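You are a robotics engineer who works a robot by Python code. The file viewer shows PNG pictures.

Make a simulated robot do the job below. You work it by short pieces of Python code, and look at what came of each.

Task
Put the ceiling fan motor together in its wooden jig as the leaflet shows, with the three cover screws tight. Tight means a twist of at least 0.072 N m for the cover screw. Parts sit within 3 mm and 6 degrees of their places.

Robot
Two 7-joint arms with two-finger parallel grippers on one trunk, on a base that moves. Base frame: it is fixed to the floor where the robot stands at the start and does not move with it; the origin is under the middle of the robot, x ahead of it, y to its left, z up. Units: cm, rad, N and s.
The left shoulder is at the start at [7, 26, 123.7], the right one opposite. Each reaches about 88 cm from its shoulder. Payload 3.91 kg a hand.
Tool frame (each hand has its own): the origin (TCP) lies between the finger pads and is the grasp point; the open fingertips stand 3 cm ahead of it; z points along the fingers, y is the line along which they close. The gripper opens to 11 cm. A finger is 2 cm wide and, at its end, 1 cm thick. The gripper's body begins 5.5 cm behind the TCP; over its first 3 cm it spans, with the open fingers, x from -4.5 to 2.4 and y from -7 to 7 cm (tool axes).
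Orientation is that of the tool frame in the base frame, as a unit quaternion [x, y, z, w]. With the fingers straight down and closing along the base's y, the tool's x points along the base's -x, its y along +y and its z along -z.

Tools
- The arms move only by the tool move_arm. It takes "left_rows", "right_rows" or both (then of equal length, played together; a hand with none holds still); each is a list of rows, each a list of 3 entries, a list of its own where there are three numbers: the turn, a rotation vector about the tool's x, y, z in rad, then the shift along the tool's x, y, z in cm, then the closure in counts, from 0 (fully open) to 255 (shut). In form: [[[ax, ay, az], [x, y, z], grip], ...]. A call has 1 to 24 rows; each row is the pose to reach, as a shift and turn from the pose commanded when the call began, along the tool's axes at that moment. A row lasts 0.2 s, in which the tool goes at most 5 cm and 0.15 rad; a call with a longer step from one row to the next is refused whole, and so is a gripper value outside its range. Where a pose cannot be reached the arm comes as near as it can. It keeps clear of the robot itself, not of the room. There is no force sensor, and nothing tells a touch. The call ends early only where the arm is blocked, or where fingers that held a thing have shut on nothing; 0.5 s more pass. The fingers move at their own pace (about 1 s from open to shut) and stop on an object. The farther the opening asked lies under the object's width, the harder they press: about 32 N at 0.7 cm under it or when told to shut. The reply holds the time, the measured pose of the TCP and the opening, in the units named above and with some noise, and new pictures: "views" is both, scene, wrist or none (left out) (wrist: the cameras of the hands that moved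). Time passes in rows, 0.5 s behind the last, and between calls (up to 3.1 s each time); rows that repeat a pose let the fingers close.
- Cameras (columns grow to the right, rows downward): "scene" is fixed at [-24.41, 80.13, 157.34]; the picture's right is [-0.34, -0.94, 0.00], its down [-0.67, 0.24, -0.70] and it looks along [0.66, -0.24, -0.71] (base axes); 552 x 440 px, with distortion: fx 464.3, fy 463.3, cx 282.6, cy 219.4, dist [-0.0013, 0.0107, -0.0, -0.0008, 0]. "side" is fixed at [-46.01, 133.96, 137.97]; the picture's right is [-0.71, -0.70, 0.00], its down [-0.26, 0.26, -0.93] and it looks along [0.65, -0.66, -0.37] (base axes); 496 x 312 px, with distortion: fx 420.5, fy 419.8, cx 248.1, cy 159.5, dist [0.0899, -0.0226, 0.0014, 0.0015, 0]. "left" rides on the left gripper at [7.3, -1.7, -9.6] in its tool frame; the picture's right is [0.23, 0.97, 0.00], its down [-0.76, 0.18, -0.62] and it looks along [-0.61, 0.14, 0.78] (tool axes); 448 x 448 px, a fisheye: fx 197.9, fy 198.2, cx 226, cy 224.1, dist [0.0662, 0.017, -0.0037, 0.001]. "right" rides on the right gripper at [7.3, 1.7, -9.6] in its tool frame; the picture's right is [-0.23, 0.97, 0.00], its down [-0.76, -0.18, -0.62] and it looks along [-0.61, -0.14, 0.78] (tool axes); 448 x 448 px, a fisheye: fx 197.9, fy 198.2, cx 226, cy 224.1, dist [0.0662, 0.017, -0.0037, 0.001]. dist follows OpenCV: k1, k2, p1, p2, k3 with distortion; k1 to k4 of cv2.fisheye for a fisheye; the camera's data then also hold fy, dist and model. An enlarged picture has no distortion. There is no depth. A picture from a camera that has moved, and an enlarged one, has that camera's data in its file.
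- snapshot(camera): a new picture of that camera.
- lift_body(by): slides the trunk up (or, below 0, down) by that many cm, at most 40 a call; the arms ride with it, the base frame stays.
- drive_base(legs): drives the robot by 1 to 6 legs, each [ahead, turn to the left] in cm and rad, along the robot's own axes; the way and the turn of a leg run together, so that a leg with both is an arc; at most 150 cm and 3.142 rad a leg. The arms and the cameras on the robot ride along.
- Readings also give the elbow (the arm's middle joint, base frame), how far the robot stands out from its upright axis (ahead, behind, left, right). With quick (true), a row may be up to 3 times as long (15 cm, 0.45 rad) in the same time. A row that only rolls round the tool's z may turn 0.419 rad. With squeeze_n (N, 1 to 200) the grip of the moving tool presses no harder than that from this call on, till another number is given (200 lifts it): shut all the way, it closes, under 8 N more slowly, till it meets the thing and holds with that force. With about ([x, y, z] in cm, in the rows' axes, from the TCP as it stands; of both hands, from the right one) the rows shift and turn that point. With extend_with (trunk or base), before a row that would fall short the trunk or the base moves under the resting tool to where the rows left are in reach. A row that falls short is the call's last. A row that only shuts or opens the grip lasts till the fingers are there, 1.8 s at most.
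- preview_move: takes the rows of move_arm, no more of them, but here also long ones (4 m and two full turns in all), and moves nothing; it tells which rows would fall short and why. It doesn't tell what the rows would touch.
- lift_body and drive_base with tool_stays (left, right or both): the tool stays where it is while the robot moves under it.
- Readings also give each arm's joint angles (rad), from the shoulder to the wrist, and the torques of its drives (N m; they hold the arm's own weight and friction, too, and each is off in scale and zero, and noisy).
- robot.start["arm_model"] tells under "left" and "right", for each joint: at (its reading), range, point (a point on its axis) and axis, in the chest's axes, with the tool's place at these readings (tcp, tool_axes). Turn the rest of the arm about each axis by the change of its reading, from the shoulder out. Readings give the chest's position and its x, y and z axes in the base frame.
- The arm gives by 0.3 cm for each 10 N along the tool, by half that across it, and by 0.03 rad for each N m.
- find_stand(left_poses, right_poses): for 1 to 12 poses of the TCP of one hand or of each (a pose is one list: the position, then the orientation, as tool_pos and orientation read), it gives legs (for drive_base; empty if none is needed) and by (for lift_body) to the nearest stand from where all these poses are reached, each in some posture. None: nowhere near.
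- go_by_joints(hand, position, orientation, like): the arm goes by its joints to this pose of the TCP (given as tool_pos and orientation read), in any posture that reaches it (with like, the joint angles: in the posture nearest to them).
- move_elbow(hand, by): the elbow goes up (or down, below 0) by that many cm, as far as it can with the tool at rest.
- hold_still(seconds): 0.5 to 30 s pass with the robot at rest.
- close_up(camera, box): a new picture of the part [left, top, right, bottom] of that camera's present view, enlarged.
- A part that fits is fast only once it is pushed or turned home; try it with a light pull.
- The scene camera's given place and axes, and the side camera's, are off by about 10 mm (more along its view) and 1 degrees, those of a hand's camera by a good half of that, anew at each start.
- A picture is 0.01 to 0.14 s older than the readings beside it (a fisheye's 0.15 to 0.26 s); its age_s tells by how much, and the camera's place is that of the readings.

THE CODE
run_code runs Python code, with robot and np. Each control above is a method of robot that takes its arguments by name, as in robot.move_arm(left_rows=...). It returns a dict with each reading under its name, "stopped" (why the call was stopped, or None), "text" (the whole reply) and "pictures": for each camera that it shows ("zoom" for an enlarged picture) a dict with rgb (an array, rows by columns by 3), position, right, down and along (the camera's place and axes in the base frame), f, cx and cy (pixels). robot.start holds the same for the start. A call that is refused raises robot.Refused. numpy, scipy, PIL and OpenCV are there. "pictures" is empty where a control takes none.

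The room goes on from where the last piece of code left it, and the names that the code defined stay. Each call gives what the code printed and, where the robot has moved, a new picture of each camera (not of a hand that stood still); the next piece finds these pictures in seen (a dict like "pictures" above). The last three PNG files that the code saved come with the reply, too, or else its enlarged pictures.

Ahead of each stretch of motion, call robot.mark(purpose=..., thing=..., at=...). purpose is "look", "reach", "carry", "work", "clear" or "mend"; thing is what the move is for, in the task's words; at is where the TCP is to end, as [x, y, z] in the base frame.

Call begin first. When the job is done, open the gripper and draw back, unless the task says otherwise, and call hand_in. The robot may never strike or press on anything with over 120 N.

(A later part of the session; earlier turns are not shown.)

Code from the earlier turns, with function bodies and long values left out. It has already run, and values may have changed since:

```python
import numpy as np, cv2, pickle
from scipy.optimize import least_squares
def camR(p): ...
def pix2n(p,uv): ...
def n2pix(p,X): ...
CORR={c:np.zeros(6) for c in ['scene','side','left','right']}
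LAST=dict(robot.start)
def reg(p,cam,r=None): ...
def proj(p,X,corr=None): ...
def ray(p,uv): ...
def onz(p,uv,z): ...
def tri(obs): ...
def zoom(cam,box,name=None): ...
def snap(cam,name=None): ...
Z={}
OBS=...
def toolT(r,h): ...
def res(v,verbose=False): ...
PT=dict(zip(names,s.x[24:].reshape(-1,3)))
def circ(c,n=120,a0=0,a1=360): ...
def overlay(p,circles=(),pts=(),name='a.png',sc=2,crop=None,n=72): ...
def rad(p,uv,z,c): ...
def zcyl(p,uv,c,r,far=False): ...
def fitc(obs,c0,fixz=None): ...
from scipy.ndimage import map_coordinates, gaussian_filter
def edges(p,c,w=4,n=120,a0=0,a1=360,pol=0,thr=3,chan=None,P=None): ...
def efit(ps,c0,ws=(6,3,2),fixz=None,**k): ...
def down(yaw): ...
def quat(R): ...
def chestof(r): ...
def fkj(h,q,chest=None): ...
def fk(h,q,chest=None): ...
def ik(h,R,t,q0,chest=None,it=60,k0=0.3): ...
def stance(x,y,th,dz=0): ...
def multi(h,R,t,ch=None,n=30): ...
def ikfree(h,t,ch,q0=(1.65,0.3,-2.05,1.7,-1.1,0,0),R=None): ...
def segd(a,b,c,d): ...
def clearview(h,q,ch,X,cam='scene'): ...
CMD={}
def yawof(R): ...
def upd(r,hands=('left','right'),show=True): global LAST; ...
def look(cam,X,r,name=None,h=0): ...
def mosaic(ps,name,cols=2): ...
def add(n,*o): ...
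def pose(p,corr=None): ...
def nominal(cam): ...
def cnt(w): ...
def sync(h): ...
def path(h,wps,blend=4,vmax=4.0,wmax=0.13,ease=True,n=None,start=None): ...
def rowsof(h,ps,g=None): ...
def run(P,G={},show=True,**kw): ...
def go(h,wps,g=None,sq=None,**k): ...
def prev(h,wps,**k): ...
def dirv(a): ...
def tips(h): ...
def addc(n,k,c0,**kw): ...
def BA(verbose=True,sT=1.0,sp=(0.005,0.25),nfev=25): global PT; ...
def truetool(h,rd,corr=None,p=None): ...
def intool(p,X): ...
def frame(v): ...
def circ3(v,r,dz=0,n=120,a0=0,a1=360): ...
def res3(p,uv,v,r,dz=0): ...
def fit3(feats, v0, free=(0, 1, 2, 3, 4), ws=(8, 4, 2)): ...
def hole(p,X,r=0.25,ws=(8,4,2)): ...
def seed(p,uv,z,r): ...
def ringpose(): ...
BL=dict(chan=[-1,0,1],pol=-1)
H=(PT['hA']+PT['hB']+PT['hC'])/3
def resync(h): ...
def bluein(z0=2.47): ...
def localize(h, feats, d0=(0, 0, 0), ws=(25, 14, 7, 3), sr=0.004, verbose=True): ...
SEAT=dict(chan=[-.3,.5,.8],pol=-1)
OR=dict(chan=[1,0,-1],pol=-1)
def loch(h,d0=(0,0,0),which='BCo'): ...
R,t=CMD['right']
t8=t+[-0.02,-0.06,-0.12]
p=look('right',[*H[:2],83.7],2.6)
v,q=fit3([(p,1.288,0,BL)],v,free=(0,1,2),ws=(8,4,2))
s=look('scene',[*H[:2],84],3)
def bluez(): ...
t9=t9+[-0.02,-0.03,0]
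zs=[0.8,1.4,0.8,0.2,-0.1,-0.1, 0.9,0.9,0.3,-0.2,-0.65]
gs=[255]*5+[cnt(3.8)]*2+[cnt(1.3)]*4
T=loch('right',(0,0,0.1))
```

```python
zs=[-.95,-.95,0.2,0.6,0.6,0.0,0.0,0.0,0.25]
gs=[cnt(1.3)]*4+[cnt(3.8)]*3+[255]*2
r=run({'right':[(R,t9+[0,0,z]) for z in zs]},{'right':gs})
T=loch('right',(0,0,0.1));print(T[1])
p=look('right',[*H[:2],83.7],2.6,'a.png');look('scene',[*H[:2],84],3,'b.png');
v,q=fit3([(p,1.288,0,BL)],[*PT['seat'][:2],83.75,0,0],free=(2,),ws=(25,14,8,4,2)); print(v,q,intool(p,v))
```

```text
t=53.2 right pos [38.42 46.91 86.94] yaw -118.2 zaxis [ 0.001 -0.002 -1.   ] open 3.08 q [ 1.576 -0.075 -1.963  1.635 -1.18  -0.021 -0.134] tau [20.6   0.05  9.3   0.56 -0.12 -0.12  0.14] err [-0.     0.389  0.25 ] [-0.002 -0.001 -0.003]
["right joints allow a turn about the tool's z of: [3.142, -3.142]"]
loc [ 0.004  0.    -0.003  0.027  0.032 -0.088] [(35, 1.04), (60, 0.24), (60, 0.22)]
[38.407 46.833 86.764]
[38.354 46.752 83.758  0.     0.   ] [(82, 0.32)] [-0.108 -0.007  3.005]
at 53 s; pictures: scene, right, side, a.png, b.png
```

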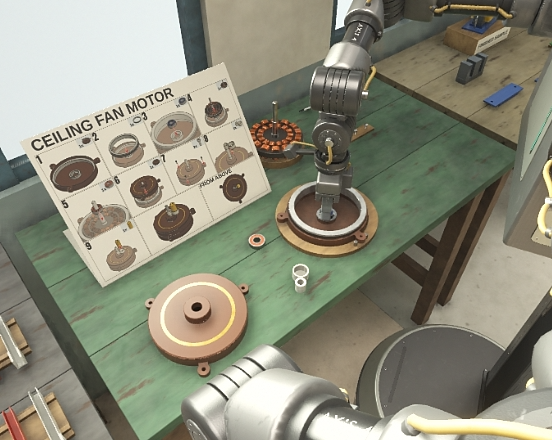

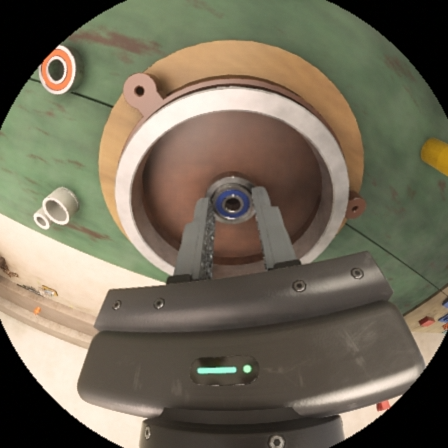

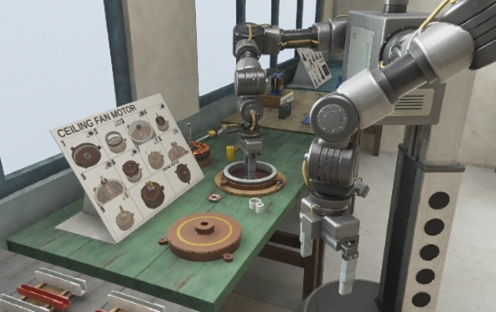

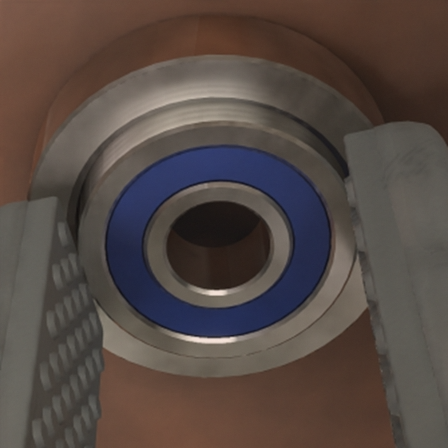

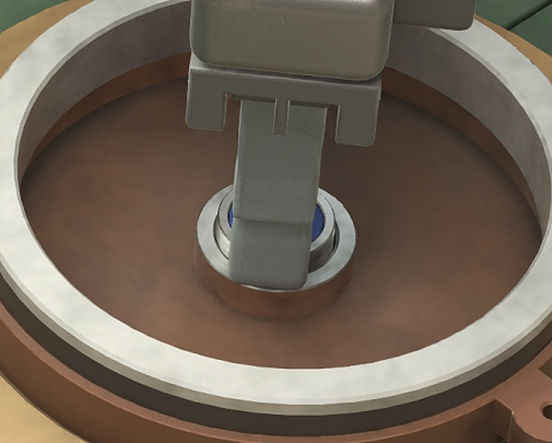

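```python
T=loch('right',(0,0,0.0));print(T[1])
p=look('right',[*H[:2],83.7],2.6,'a.png');print(p['position'])
v,q=fit3([(p,1.288,0,BL)],[*PT['seat'][:2],83.85,0,0],free=(2,),ws=(25,14,8,4,2)); print(v,q,intool(p,v))
zoom('scene',[140,95,205,160],'b.png');
print(seen['right']['position'],seen['right']['age_s'])
```

```text
loc [ 0.005 -0.001 -0.003  0.01   0.002 -0.079] [(32, 0.87), (60, 0.22), (60, 0.3)]
[38.405 46.816 86.757]
[43.32 52.48 96.54]
[38.354 46.752 83.758  0.     0.   ] [(89, 0.36)] [-0.098 -0.015  2.999]
[43.32 52.48 96.54] 0.198
at 53 s; pictures: a.png, b.png
```

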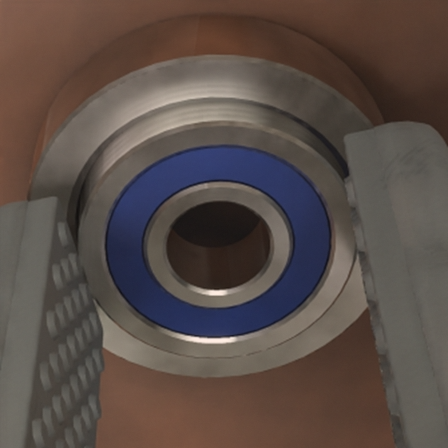

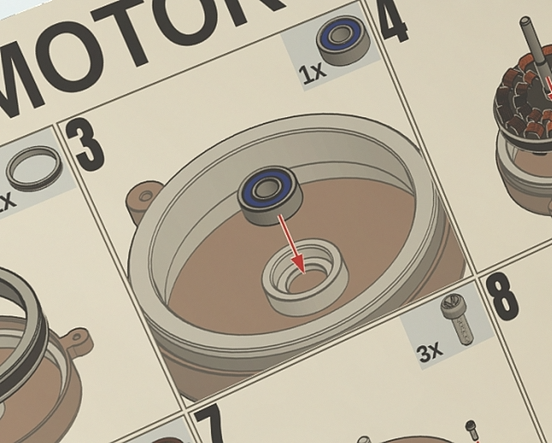

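```python
r=run({'right':[(R,t9+[0,0,.55])]})
T=loch('right',(0,0,0.0));print(T[1])
p=look('right',[*H[:2],83.7],2.6,'a.png')
v,q=fit3([(p,1.288,0,BL)],[*PT['seat'][:2],83.9,0,0],free=(2,),ws=(25,14,8,4,2)); print(v,q,intool(p,v))
```

```text
t=53.6 right pos [38.6  46.87 87.19] yaw -118.2 zaxis [-0.001 -0.003 -1.   ] open 3.08 q [ 1.58  -0.073 -1.958  1.639 -1.182 -0.016 -0.134] tau [20.54  1.08  8.84  0.43 -0.2  -0.15  0.1 ] err [0.18  0.349 0.2  ] [-0.003  0.001 -0.003]
["right joints allow a turn about the tool's z of: [3.142, -3.142]"]
loc [ 0.028  0.001 -0.009 -0.065 -0.172 -0.525] [(38, 1.42), (60, 0.51)]
[38.313 46.875 86.569]
[38.354 46.752 83.479  0.     0.   ] [(12, 0.73)] [-0.16   0.136  3.086]
at 54 s; pictures: scene, side, a.png
```

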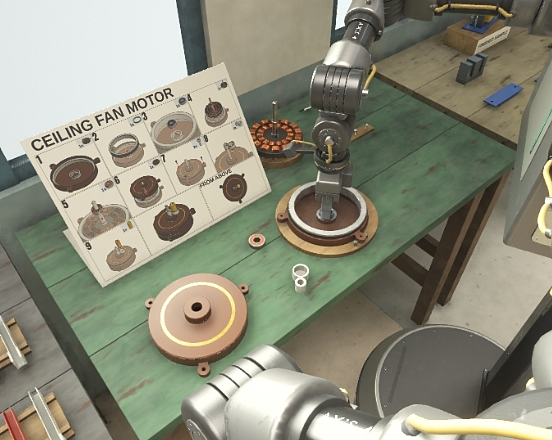

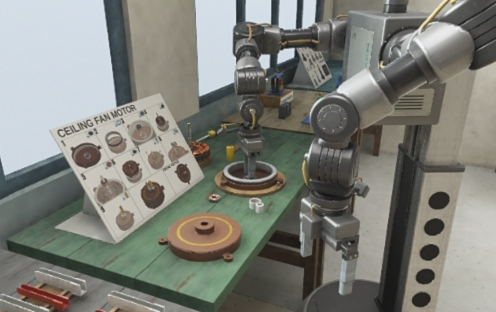

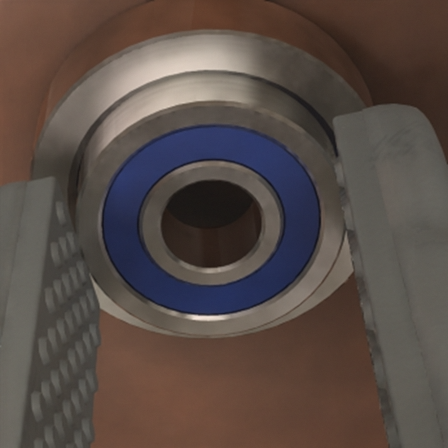

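```python
def findc(p,c,search=0.7,a0=0,a1=360,pol=1,chan=None,step=0.03,**k):
    g=gaussian_filter(p['rgb'].astype(float)@(np.array(chan) if chan is not None else np.ones(3)/3),2)*(pol or 1)
    c=np.array(c,float); dr=min(0.06,c[3]*.25)
    A=proj(p,circ(c+[0,0,0,dr],40,a0,a1)); B=proj(p,circ(c-[0,0,0,dr],40,a0,a1)); M=circ(c,40,a0,a1); m=proj(p,M)
    Jx=(proj(p,M+[.1,0,0])-m)*10; Jy=(proj(p,M+[0,.1,0])-m)*10
    s=np.arange(-search,search+1e-6,step); dx,dy=[a.ravel() for a in np.meshgrid(s,s)]; D=dx[:,None,None]*Jx+dy[:,None,None]*Jy
    f=lambda Q:map_coordinates(g,[Q[...,1],Q[...,0]],order=1,mode='nearest')
    d=f(A+D)-f(B+D); sc=(np.sign(d)*np.sqrt(np.abs(d))).mean(1); i=np.argmax(sc); return c+[dx[i],dy[i],0,0]
def localize(h,feats,d0=(0,0,0),sr=0.003,verbose=True):
    key=(h,feats[0][0]['read']['clock']); CORR[key]=np.r_[0,0,0,d0].astype(float); ob=[]
    for p,c,k in feats:
        c1=findc(p,c,**k); v,q=fit3([(p,c[3],0,{'n':60,**k})],[*c1[:3],0,0],free=(0,1),ws=(6,3)); e=edges(p,[*v[:3],c[3]],3,**{'n':60,**k})
        if len(e)>10: ob.append((p,e,c))
    def f(x):
        CORR[key]=x; return np.concatenate([res3(p,e,[*c[:3],0,0],c[3])/np.sqrt(len(e)/2) for p,e,c in ob]+[x[:3]/sr*.5,x[3:]/.3*.5])
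    cen=[(p,proj(p,fitc([(p,e)],[*onz(p,e,c[2]).mean(0),c[3]],c[2])[0][:3])[0],c) for p,e,c in ob]
    def f0(x):
        CORR[key]=x; return np.concatenate([proj(p,c[:3])[0]-uv for p,uv,c in cen]+[x[:3]/sr*2,x[3:]/.3*2])
    x=least_squares(f0,CORR[key].copy(),loss='soft_l1',x_scale=[.003]*3+[.1]*3).x
    CORR[key]=least_squares(f,x,x_scale=[.003]*3+[.1]*3).x
    if verbose: print('loc',CORR[key],[(len(e),round(float(np.median(np.abs(res3(p,e,[*c[:3],0,0],c[3])))),2)) for p,e,c in ob])
    return truetool(h,feats[0][0]['read'],p=feats[0][0])
zs=[1.2,0.7,0.2,0.0,0.0, 0.8,0.8,0.1,-0.6,-1.3,-1.3]
gs=[255]*4+[cnt(3.8)]*2+[cnt(1.3)]*5
r=run({'right':[(R,t9+[0,0,z]) for z in zs]},{'right':gs})
T=loch('right');print(T[1])
robot.mark(purpose='reach',thing='stator',at=[65.3,49.5,94])
sh=PT['shaft'];print(sh)
prev('right',[(None,t9+[0,0,8]),(None,[50,42,103]),(down(-60),[sh[0],sh[1],103.5])])
```

```text
t=56.3 right pos [38.51 46.95 86.77] yaw -118.2 zaxis [ 0.001  0.003 -1.   ] open 1.29 q [ 1.574 -0.079 -1.979  1.623 -1.162 -0.017 -0.143] tau [ 8.53 -0.26  1.83  0.15  0.29 -0.51  0.07] err [0.09  0.429 1.63 ] [ 0.003 -0.001 -0.003]
["right joints allow a turn about the tool's z of: [3.142, -3.142]"]
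loc [ 0.002  0.    -0.007 -0.111  0.124  0.007] [(35, 1.05), (60, 0.25), (60, 0.2)]
[38.383 46.851 86.827]
[65.275 49.453 96.061]
15 rows: every row is in reach
at 56 s; pictures: scene, right, side, 211_zoom.png, 212_zoom.png, 213_zoom.png
```

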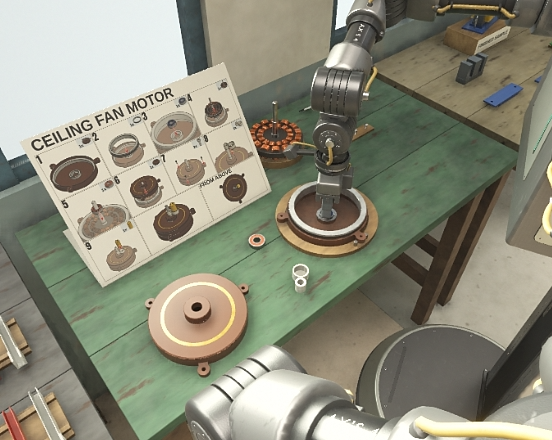

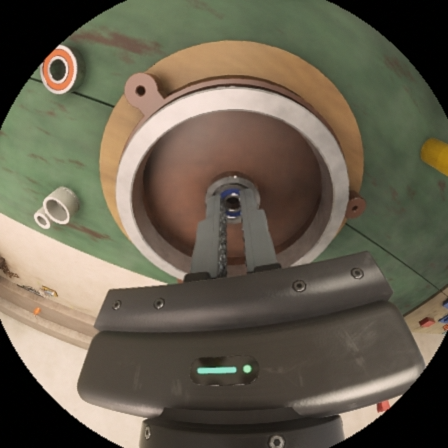

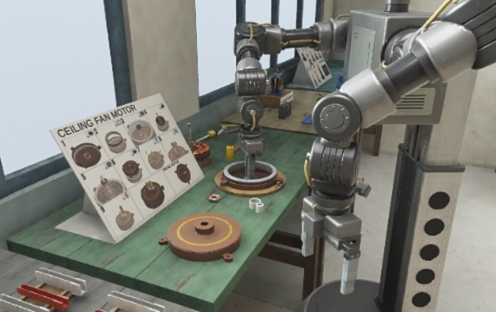

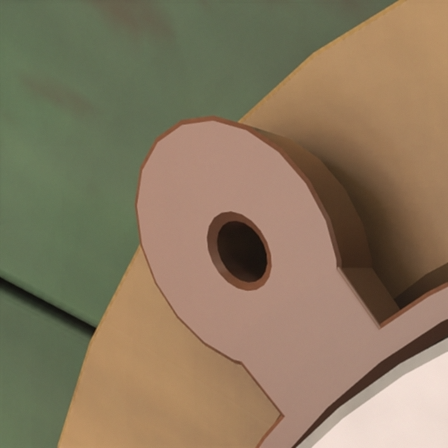

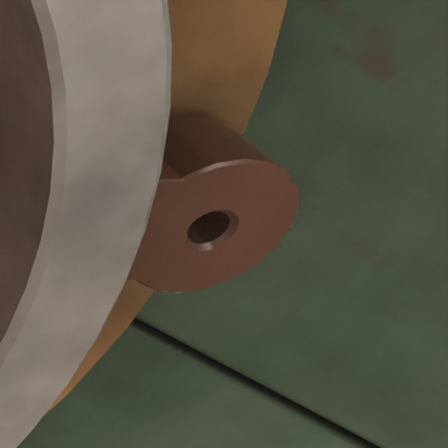

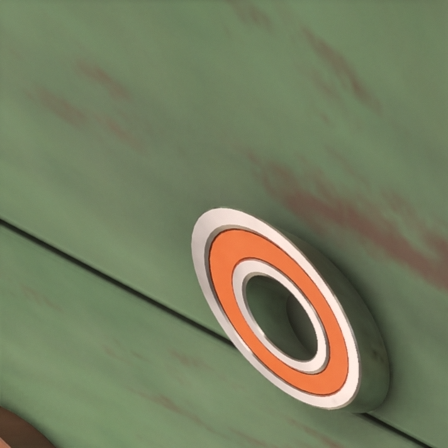

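```python
CMD['right']=(CMD['right'][0],CMD['right'][1]+[0.08,0.32,0.15]); t=CMD['right'][1]
r=go('right',[(None,[t[0],t[1],93]),(down(-112),[52,45,101.5]),(down(-110),[sh[0],sh[1],101.5])],g=[cnt(1.3)]*2+[cnt(4)])
print(LAST['chest position'],LAST['robot x, y, heading'])
Z['r15']=look('right',sh,1.5);Z['r15b']=look('right',[*sh[:2],86.5],7.5);Z['s15']=look('scene',[*sh[:2],92],5);Z['d15']=look('side',[*sh[:2],92],5)
mosaic([Z['r15'],Z['r15b'],Z['s15'],Z['d15']],'a.png')
s=look('scene',[*H[:2],84],3,'b.png');d=look('side',[*H[:2],84],3)
print(fit3([(s,1.288,0,BL)],[*PT['seat'][:2],83.66,0,0],free=(0,1),ws=(4,2)),efit([s],[*PT['seat'],2.18],fixz=PT['seat'][2],**SEAT))
print([proj(Z[k],sh) for k in('r15','s15','d15')])
```

```text
t=58.9 right pos [ 65.48  49.24 101.65] yaw -110.1 zaxis [-0.002  0.003 -1.   ] open 4.01 q [ 1.878  0.138 -2.176  1.115 -1.182  0.515 -0.993] tau [24.4   1.09  7.43 -2.14  0.06 -0.11  0.11] err [ 0.205 -0.213  0.15 ] [ 0.003  0.002 -0.002]
["right joints allow a turn about the tool's z of: [4.189, -2.269]"]
[8.96, 13.95, 123.74] [9.15, 14.1, 0.812]
(array([38.341, 46.791, 83.66 ,  0.   ,  0.   ]), [(100, 0.08)]) (array([38.332, 46.795, 83.358,  2.189]), [(120, 0.018)])
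[array([[230.95 , 217.395]]), array([[276.989, 104.691]]), array([[246.891,  65.424]])]
at 59 s; pictures: scene, right, side, a.png, b.png
```

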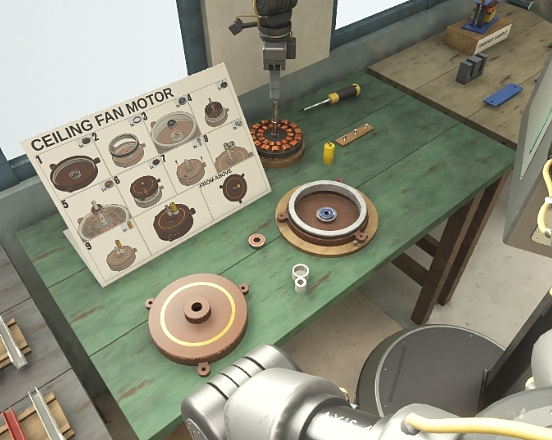

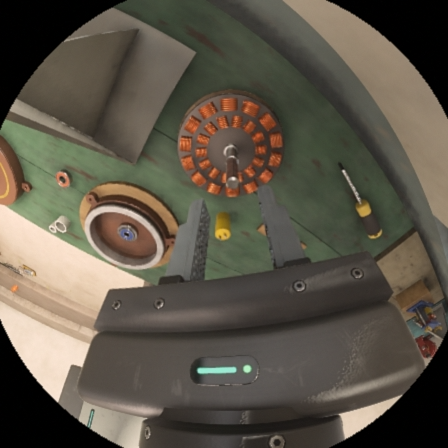

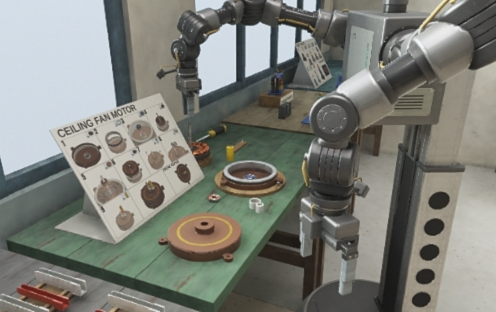

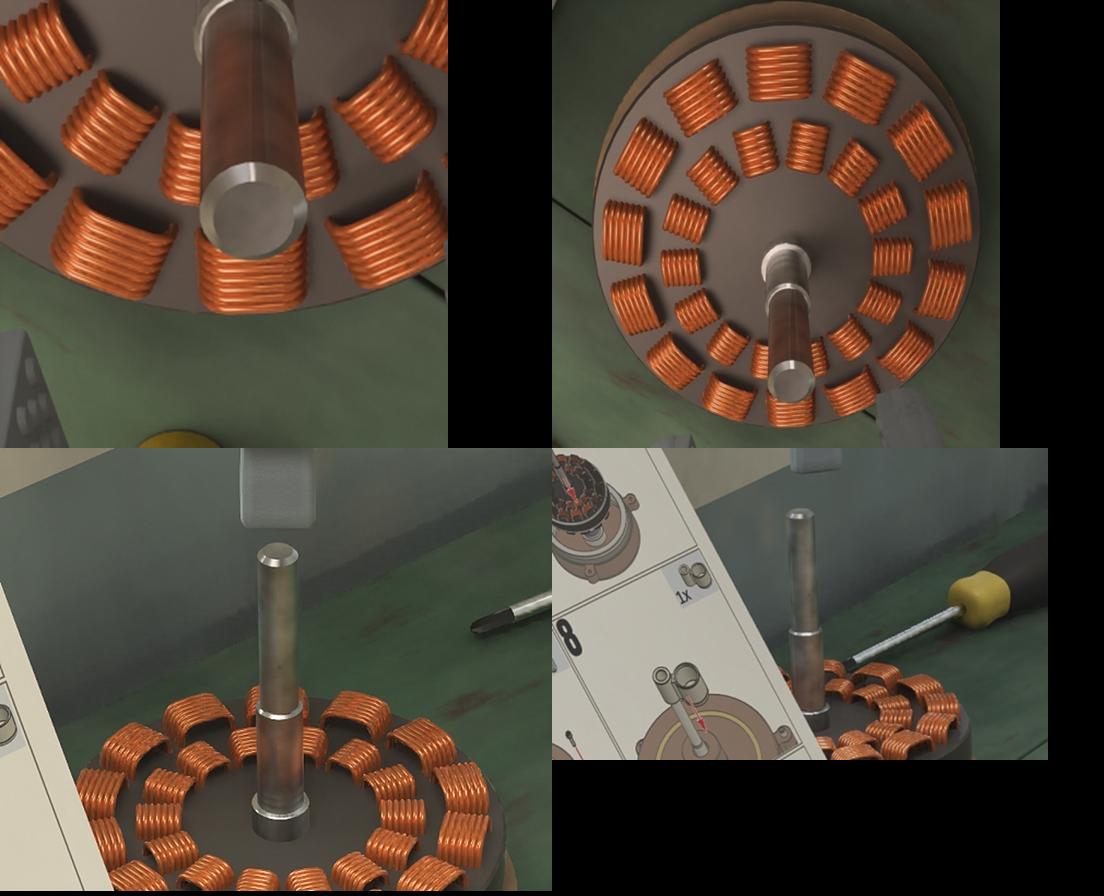

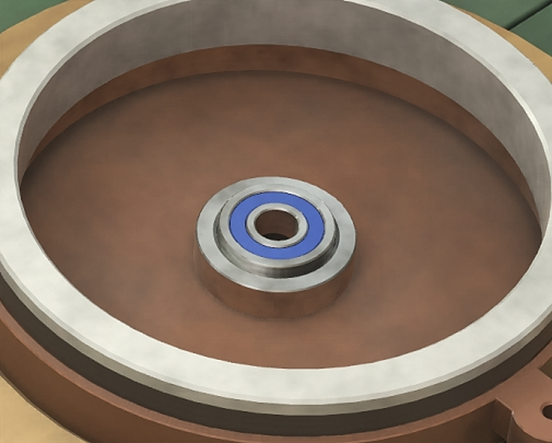

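```python
ks=['hB','hC','orange','c2','cap','clipS']
for n in ks: Z['r15_'+n]=look('right',PT[n],1.5)
mosaic([Z['r15_'+n] for n in ks],'a.png',3); print([(n,proj(Z['r15_'+n],PT[n])[0]) for n in ks])
Z['r15_d']=look('right',[80.5,28,83.4],11.5);Z['r15_dt']=look('right',[77.6,38,83.2],2);Z['r15_dh']=look('right',[82,22,83.5],6)
mosaic([Z['r15_d'],Z['r15_dt'],Z['r15_dh']],'b.png',3)
```

```text
[('hB', array([253.822, 230.51 ])), ('hC', array([239.79, 210.74])), ('orange', array([258.858, 238.762])), ('c2', array([254.23 , 241.949])), ('cap', array([233.316, 220.373])), ('clipS', array([262.156, 216.953]))]
at 59 s; pictures: a.png, b.png
```

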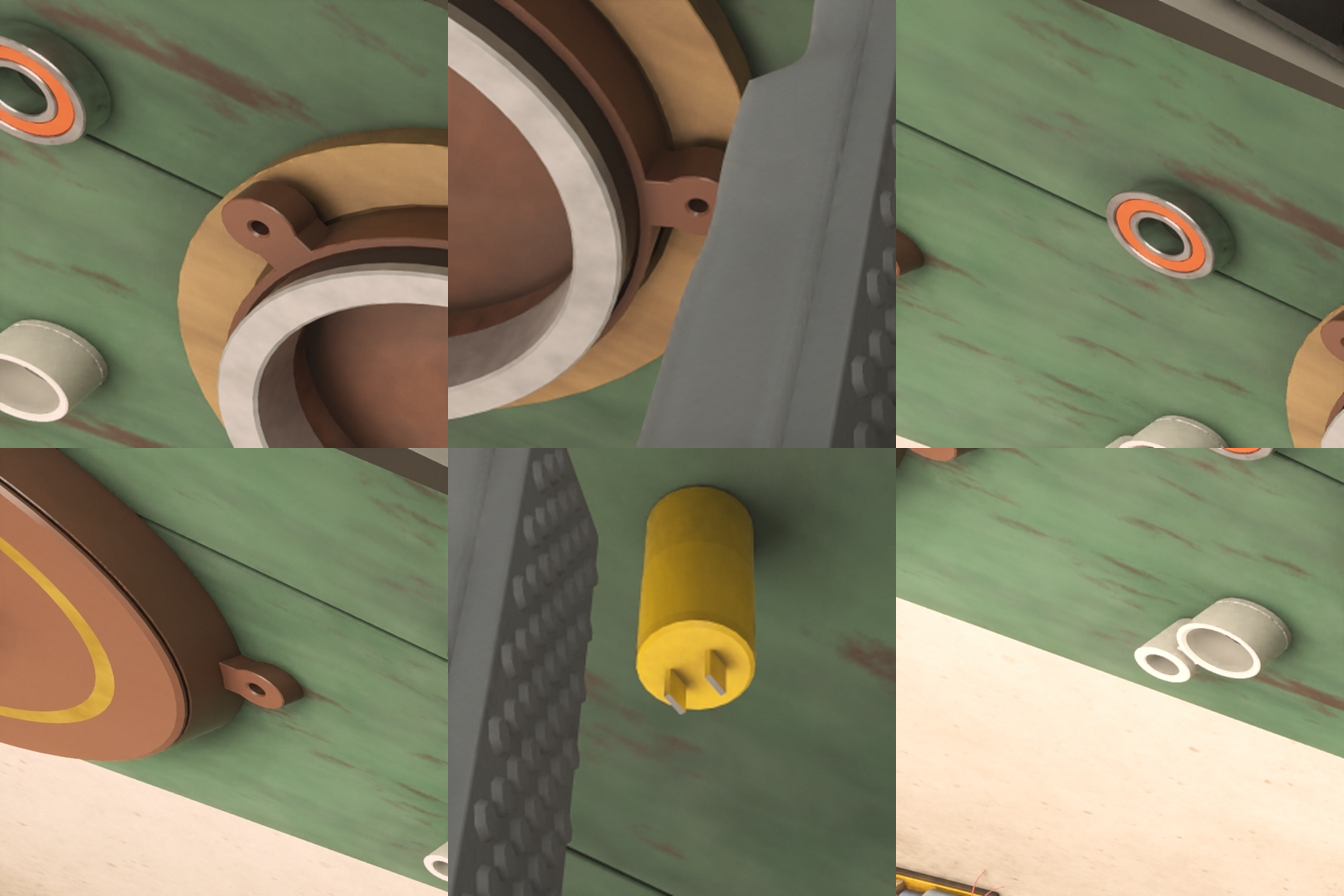

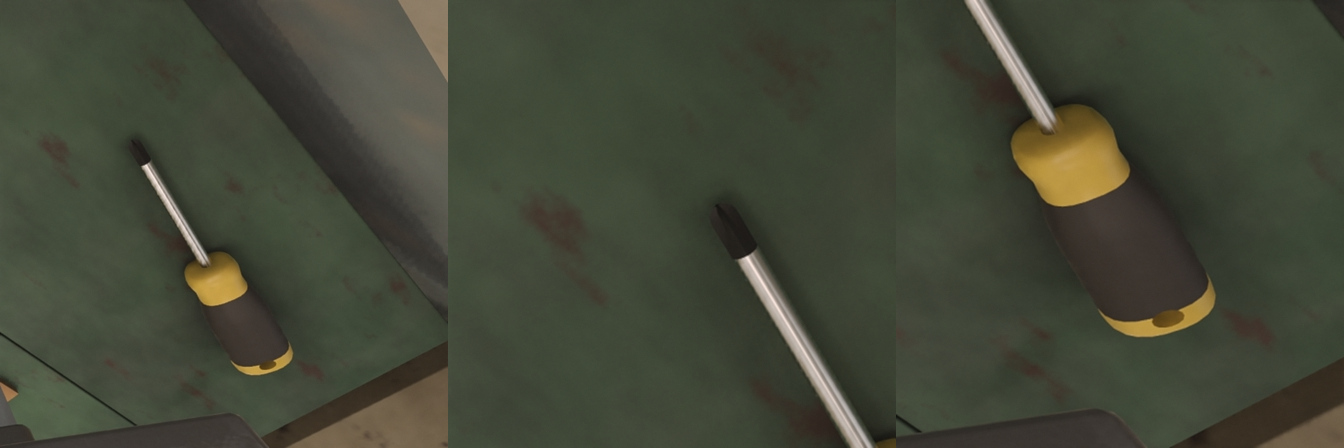

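```python
add('hB',('r15_hB',(258.5,229)),('r14B',(243,260)));add('hC',('r15_hC',(250,206)),('r14C',(212,235)));add('orange',('r15_orange',(265.5,235.5)));add('c2',('r15_c2',(256,241.5)))
add('cap',('r15_cap',(248,220)));add('clipS',('r15_clipS',(266,215)),('r14k',(197,268)));add('clipL',('r15_clipS',(322.5,202)),('r14k',(306,219)))
addc('orange','r14o',seed(Z['r14o'],(312,326),82.98,1.44),**OR)
OBS['shaft']=[('d_st',(87,42)),('r_st',(346,337)),('r15',(253.5,217.5)),('s15',(277,103)),('d15',(247.5,64))]
add('dtip',('r15_dt',(271,206)),('s2_d',(39,300)));add('dneck',('r15_dh',(153,129)),('s2_d',(277,210)),('r2_d',(251,227)),('d_drv',(193,188)))
add('dblack',('r15_dt',(298,256)),('s2_d',(78,285)),('d15',(303,214)))
BA(False,nfev=40); print(CORR['right'],CORR[('right',LAST['clock'])]); print({n:PT[n].round(2).tolist() for n in PT})
sh=PT['shaft']; H=(PT['hA']+PT['hB']+PT['hC'])/3
print('shaft in tool',intool(Z['r15'],sh),truetool('right',LAST,p=Z['r15']))
print('steps',zcyl(Z['s15'],[(280,269)],sh,.74),zcyl(Z['s15'],[(281,371),(282,393)],sh,.95), rad(Z['r15'],[(199,211),(307,209)],sh[2]-.15,sh))
st=efit([Z['r15b']],[*sh[:2],86.3,6.8],ws=(10,5,3),fixz=86.3,a0=160,a1=340);print(st)
overlay(Z['s2_st'],[[*sh[:2],86.3,6.85],[*sh[:2],84.7,6.85],[*sh[:2],83.8,7.1],[*sh[:2],87.2,.95]],name='a.png')
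zoom('scene',[190,78,240,135],'b.png');
```

```text
cost 117.38467303625453
[ 0.002 -0.004  0.004 -0.386 -0.368 -0.671] [-0.003  0.003 -0.    -0.218  0.063 -0.155]
{'hA': [28.96, 43.21, 84.7], 'hB': [39.95, 56.68, 84.7], 'hC': [46.14, 40.39, 84.69], 'seat': [38.32, 46.76, 83.43], 'c1': [28.5, 86.7, 82.85], 'c2': [25.9, 69.48, 82.85], 'c3': [12.25, 80.35, 82.85], 'boss': [22.25, 78.9, 86.49], 'orange': [36.57, 63.39, 82.99], 'clipL': [25.47, 57.92, 83.85], 'clipS': [22.74, 58.97, 84.07], 'blue': [64.3, 15.19, 82.92], 'sc1': [62.49, 31.16, 83.78], 'sc2': [63.9, 27.4, 83.79], 'sc3': [65.34, 23.61, 83.78], 'shaft': [65.27, 49.43, 96.16], 'cap': [56.52, 38.47, 86.95], 'ring': [43.05, 22.44, 84.04], 'ringhov': [38.44, 46.91, 87.4], 'dtip': [78.98, 37.53, 82.31], 'dneck': [80.74, 27.45, 82.95], 'dblack': [79.21, 35.88, 82.5]}
shaft in tool [0.375 0.176 5.458] (array([[ 0.346,  0.938, -0.006],
       [ 0.938, -0.346,  0.003],
       [ 0.001, -0.007, -1.   ]]), array([ 65.01 ,  49.126, 101.619]))
steps [90.867] [87.245 86.407] [0.61  0.602]
(array([65.092, 49.269, 86.3  ,  6.783]), [(101, 0.014)])
at 59 s; pictures: a.png, b.png
```

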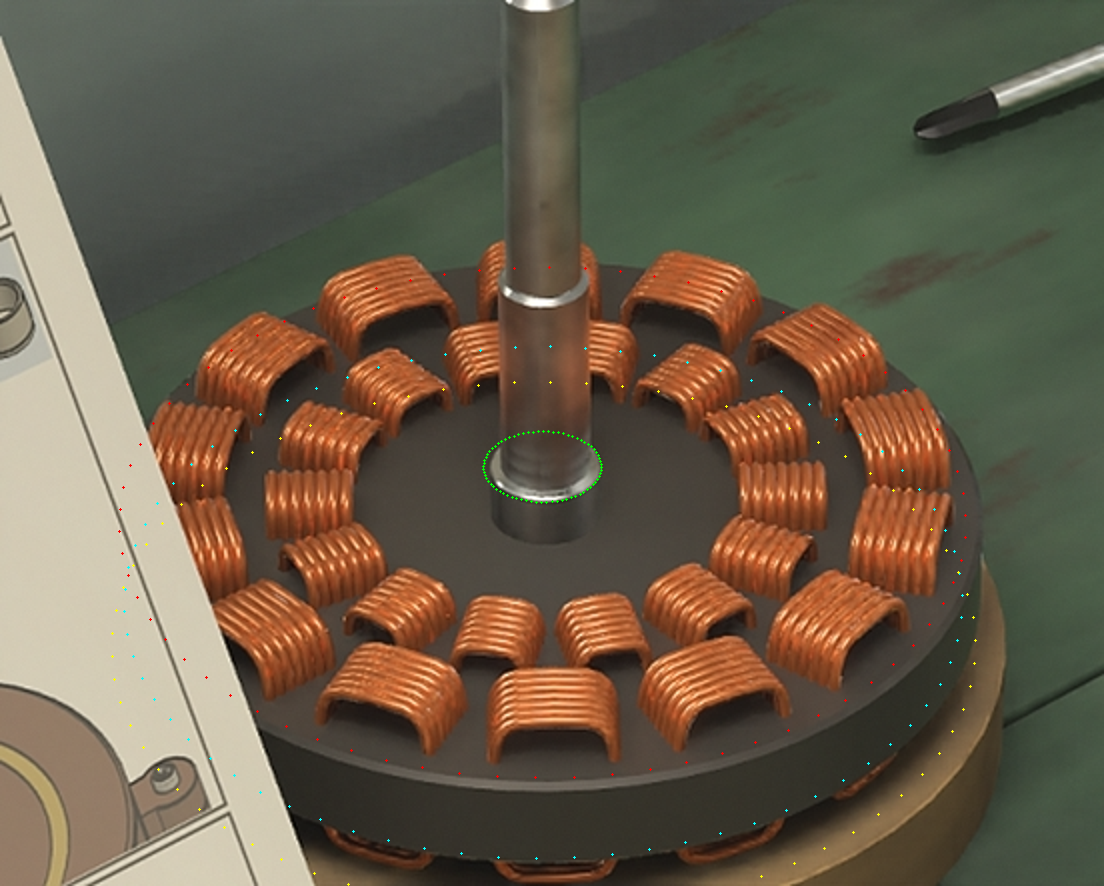

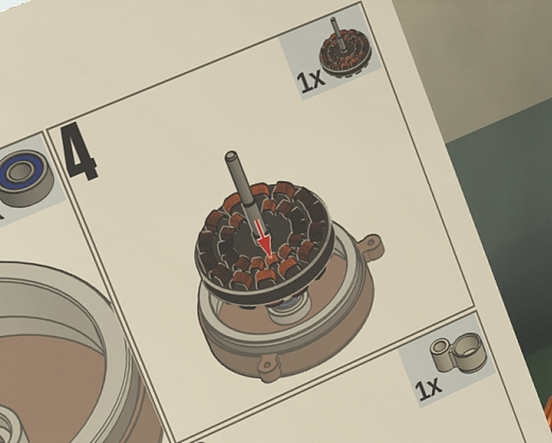

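```python
P=onz(Z['r15b'],[(227,74),(310,88),(368,141),(398,215),(388,291),(239,412),(72,231),(95,157),(149,98)],86.9)-sh
a=np.degrees(np.arctan2(P[:,1],P[:,0])); aA=np.degrees(np.arctan2(*(PT['hA']-H)[1::-1])); print(aA,(a-aA+12.857)%25.714-12.857)
R,t=CMD['right']; ts=t+R@np.array([0.36,0.17,5.458+1.6])
r=go('right',[(None,ts)],vmax=2.5,g=cnt(3))
R,t=toolT(LAST,'right')
Z['r16']=look('right',[*sh[:2],94.5],2,h=1.5);Z['s16']=look('scene',[*sh[:2],92],5);Z['d16']=look('side',[*sh[:2],92],5)
mosaic([Z['r16'],Z['s16'],Z['d16']],'a.png')
```

```text
-159.29313331990593 [-12.742 -12.842 -11.509 -11.643 -12.014  12.833  11.016  11.376  12.264]
t=60.1 right pos [65.73 49.64 94.66] yaw -110.1 zaxis [-0.002  0.003 -1.   ] open 3.07 q [ 1.747  0.119 -2.203  1.045 -1.103  0.45  -1.   ] tau [24.89  0.36  7.09 -2.47  0.07 -0.21  0.05] err [ 0.172 -0.094  0.218] [ 0.003  0.002 -0.002]
["right joints allow a turn about the tool's z of: [4.189, -2.269]"]
at 60 s; pictures: scene, right, side, a.png
```

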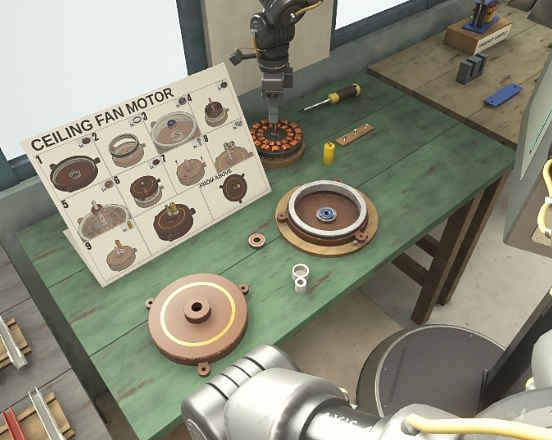

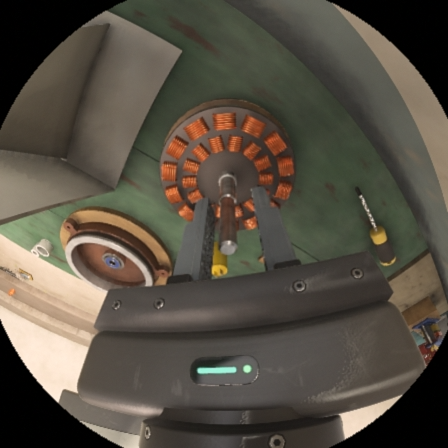

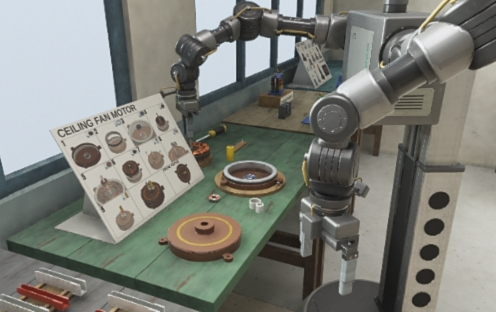

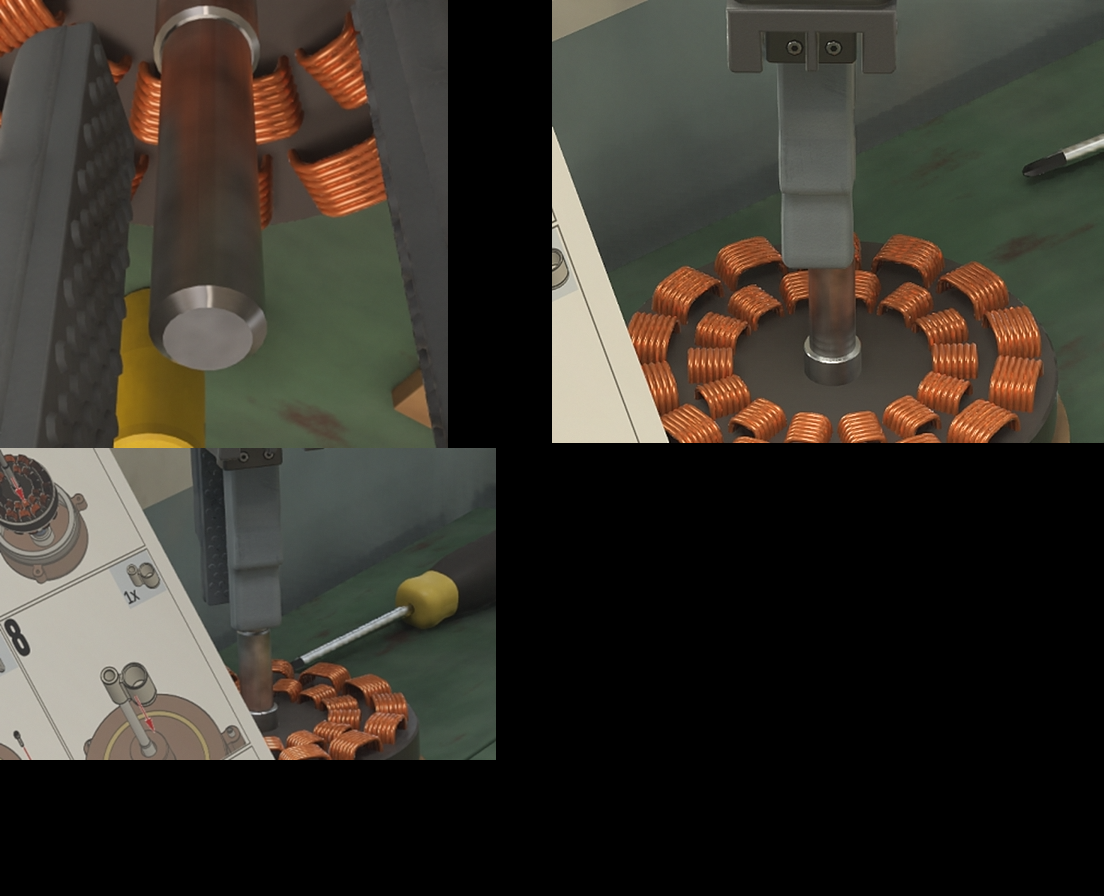

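```python
def toolray(p,uv):
    R,t=truetool(p['cam'],p['read'],p=p); o,d=ray(p,uv); return (o-t)@R,d@R
def ontz(p,uv,z): o,d=toolray(p,uv); return o+d*((z-o[2])/d[:,2])[:,None]
a=ontz(Z['r16'],(208,338),-1.55)[0]; b=ontz(Z['r16'],(208,48),3.72)[0]; print(a,b)
m=(a+b)/2; R,t=CMD['right']; ts=t+R@np.array([m[0],m[1],0])
r=run({'right':[(R,ts)]*3},{'right':[cnt(2.2),cnt(2.2),255]})
robot.mark(purpose='carry',thing='stator',at=[38.4,46.8,93.8])
r=go('right',[(None,ts+[0,0,3.2])],vmax=0.7)
Z['r17']=look('right',[*sh[:2],97.5],2,h=1.5);Z['s17']=look('scene',[*sh[:2],88],7);Z['d17']=look('side',[*sh[:2],87],6)
mosaic([Z['r17'],Z['s17'],Z['d17']],'a.png')
```

```text
[-0.283 -0.473 -1.55 ] [-0.18  -0.407  3.72 ]
t=61.2 right pos [65.38 49.55 94.65] yaw -110.0 zaxis [ 0.002  0.004 -1.   ] open 1.15 q [ 1.751  0.119 -2.194  1.066 -1.107  0.436 -0.984] tau [24.89  0.47  6.8  -2.6  -0.2   0.15  0.09] err [ 0.315 -0.117  0.208] [ 0.004 -0.002  0.001]
["right joints allow a turn about the tool's z of: [4.189, -2.269]"]
t=63.4 right pos [65.27 49.44 97.69] yaw -110.0 zaxis [ 0.     0.003 -1.   ] open 1.18 q [ 1.806  0.131 -2.175  1.098 -1.147  0.461 -0.983] tau [32.08  0.23 10.11 -3.72  0.06 -0.08  0.07] err [ 0.205 -0.227  0.048] [ 0.003 -0.     0.001]
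["right joints allow a turn about the tool's z of: [4.189, -2.269]"]
at 63 s; pictures: scene, right, side, a.png
```

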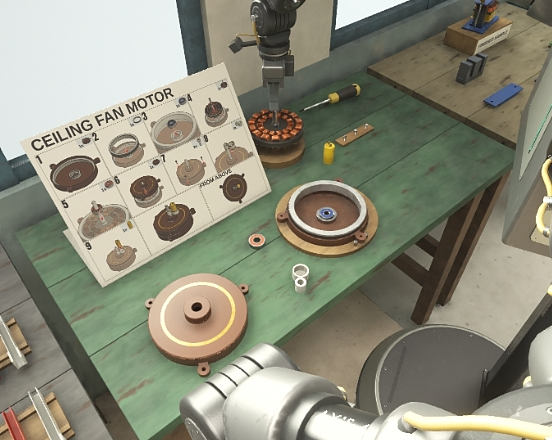

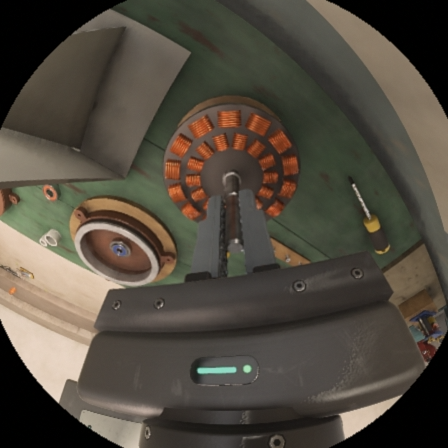

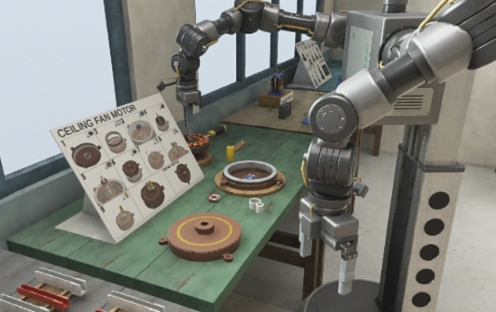

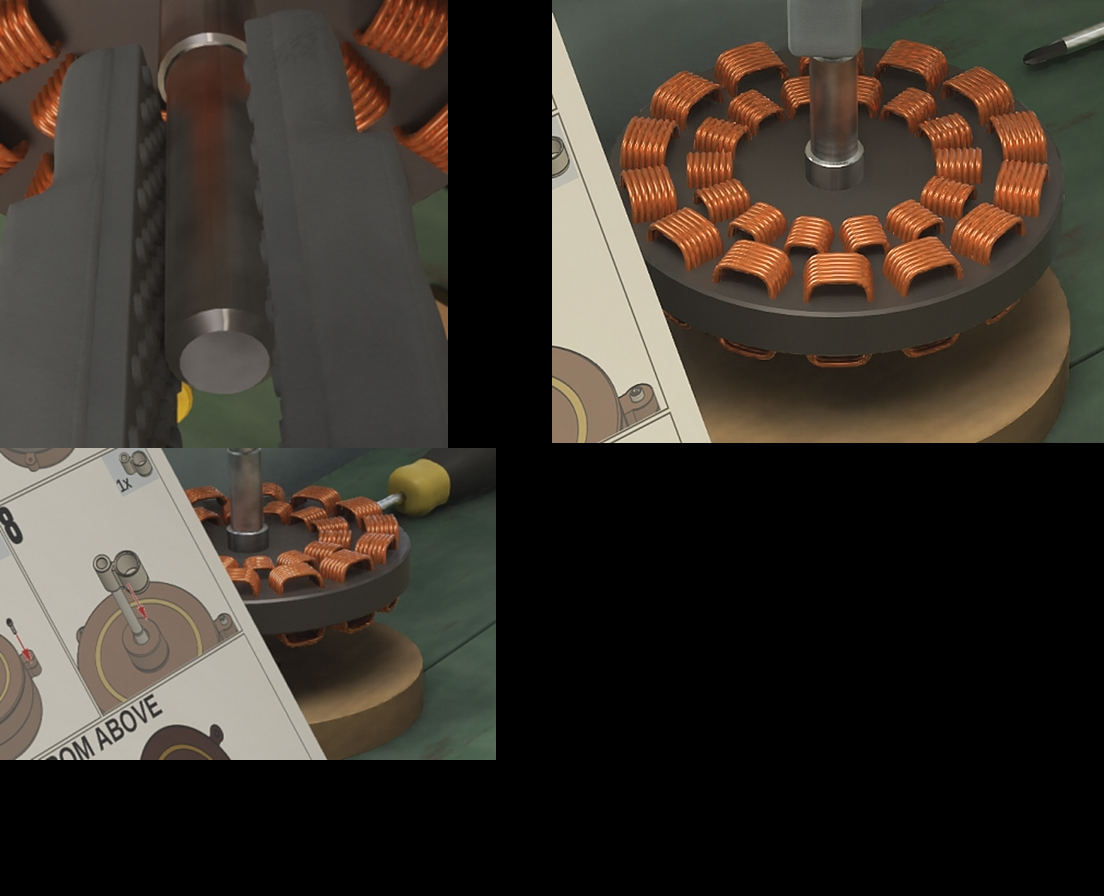

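```python
def go(h,wps,g=None,sq=None,settle=2,**k):
    ps=path(h,wps,**k)
    return run({h:ps+[ps[-1]]*settle},{} if g is None else {h:g},**({} if sq is None else {'squeeze_n':sq}))
z0=ts[2]
r=go('right',[(None,ts+[0,0,6.3]),(None,[55,46.2,z0+6.3]),(None,[38.3,46.75,z0+6.3]),(None,[38.3,46.75,z0+1.8])],vmax=2.4,blend=3)
Z['r18']=look('right',[*H[:2],96],2,h=1.5);Z['r18b']=look('right',[*H[:2],87],8.5);Z['s18']=look('scene',[*H[:2],87],9);Z['d18']=look('side',[*H[:2],88],8)
mosaic([Z['r18'],Z['r18b'],Z['s18'],Z['d18']],'a.png')
T=loch('right');print(T)
```

```text
t=68.3 right pos [38.6  46.5  96.46] yaw -110.0 zaxis [-0.001  0.004 -1.   ] open 1.18 q [ 1.819 -0.056 -1.932  1.787 -1.152  0.159 -0.148] tau [24.52  3.   11.98 -1.22  0.1  -0.05 -0.03] err [ 0.3   -0.25   0.218] [0.004 0.001 0.001]
["right joints allow a turn about the tool's z of: [3.142, -2.967]"]
loc [-0.    -0.005 -0.    -0.177  0.165  0.139] [(40, 1.46), (57, 0.64), (60, 1.03)]
(array([[ 0.344,  0.939,  0.004],
       [ 0.939, -0.344,  0.002],
       [ 0.003,  0.003, -1.   ]]), array([38.309, 46.482, 96.597]))
at 68 s; pictures: scene, right, side, a.png
```

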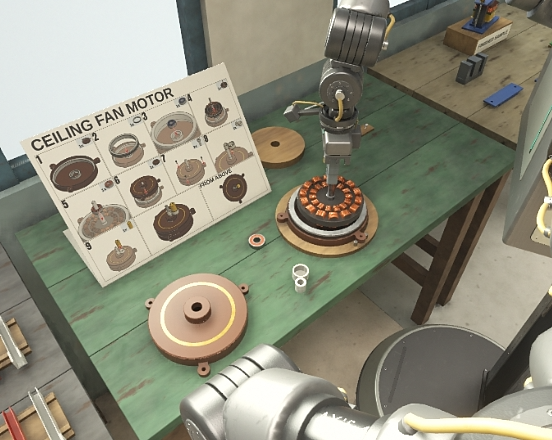

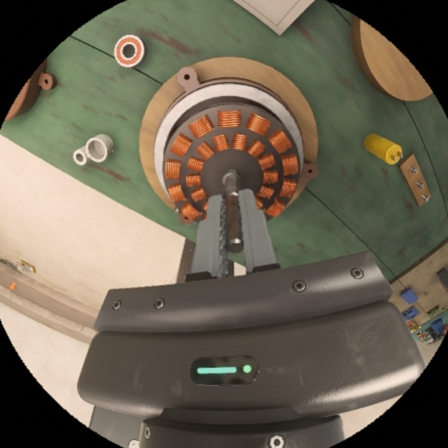

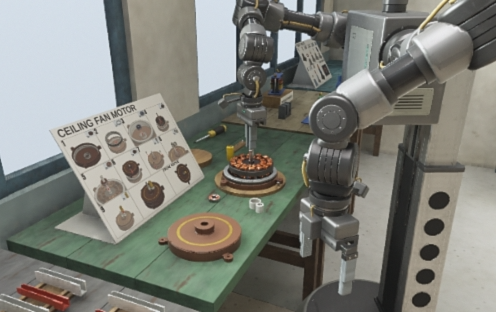

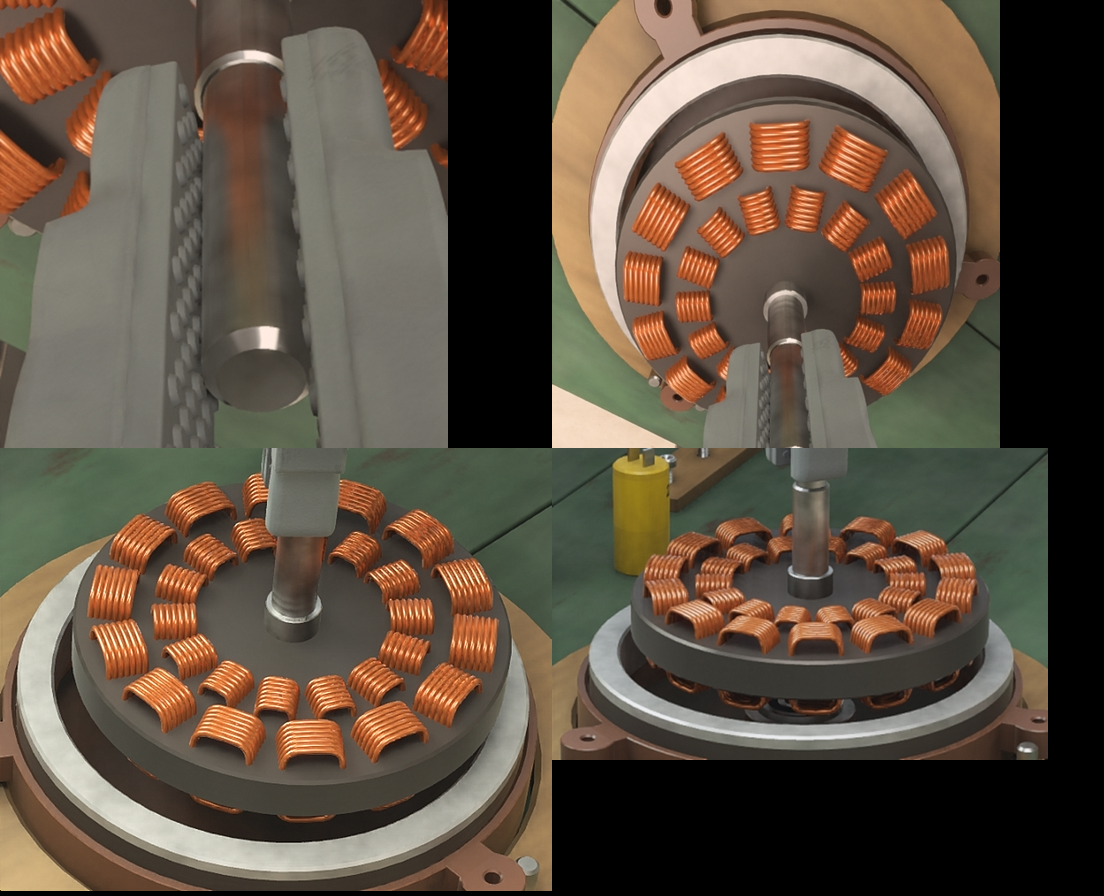

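```python
X,e=tri([(Z['r18b'],(234,303)),(Z['s18'],(294,161)),(Z['d18'],(258.5,125))]);print(X,e,X-H)
a=ontz(Z['r18'],(261,379),-1.55)[0]; b=ontz(Z['r18'],(247,93),3.72)[0]; print(a,b,intool(Z['r18'],X))
v,q=fit3([(Z['r18b'],6.93,-.03,dict(thr=1.5,a0=-60,a1=200)),(Z['s18'],6.93,-.03,dict(thr=1.5)),(Z['d18'],6.93,-.03,dict(thr=1.5,a0=45,a1=225))],[X[0],X[1],X[2]-.9,0,0],ws=(4,3,2));print(v,q,v[:3]-H)
cs=[circ3(v,6.93,-.03)[0],circ3(v,6.95,-1.75)[0],circ3(v,.9,.9,30)[0],[*H[:2],85.82,8.3]]
overlay(Z['r18b'],cs,name='a.png');overlay(Z['s18'],cs,name='b.png');overlay(Z['d18'],cs,name='c.png')
```

```text
[38.335 46.309 88.942] [0.10841637175871527, 0.06014189962210471, 0.0828734317689183] [-0.013 -0.452  4.245]
[-0.243 -0.012 -1.55 ] [-0.122  0.017  3.72 ] [-0.179  0.058  7.655]
[38.205 46.332 88.078  0.015 -0.005] [(56, 0.35), (65, 0.55), (86, 0.12)] [-0.143 -0.429  3.381]
at 68 s; pictures: a.png, b.png, c.png
```

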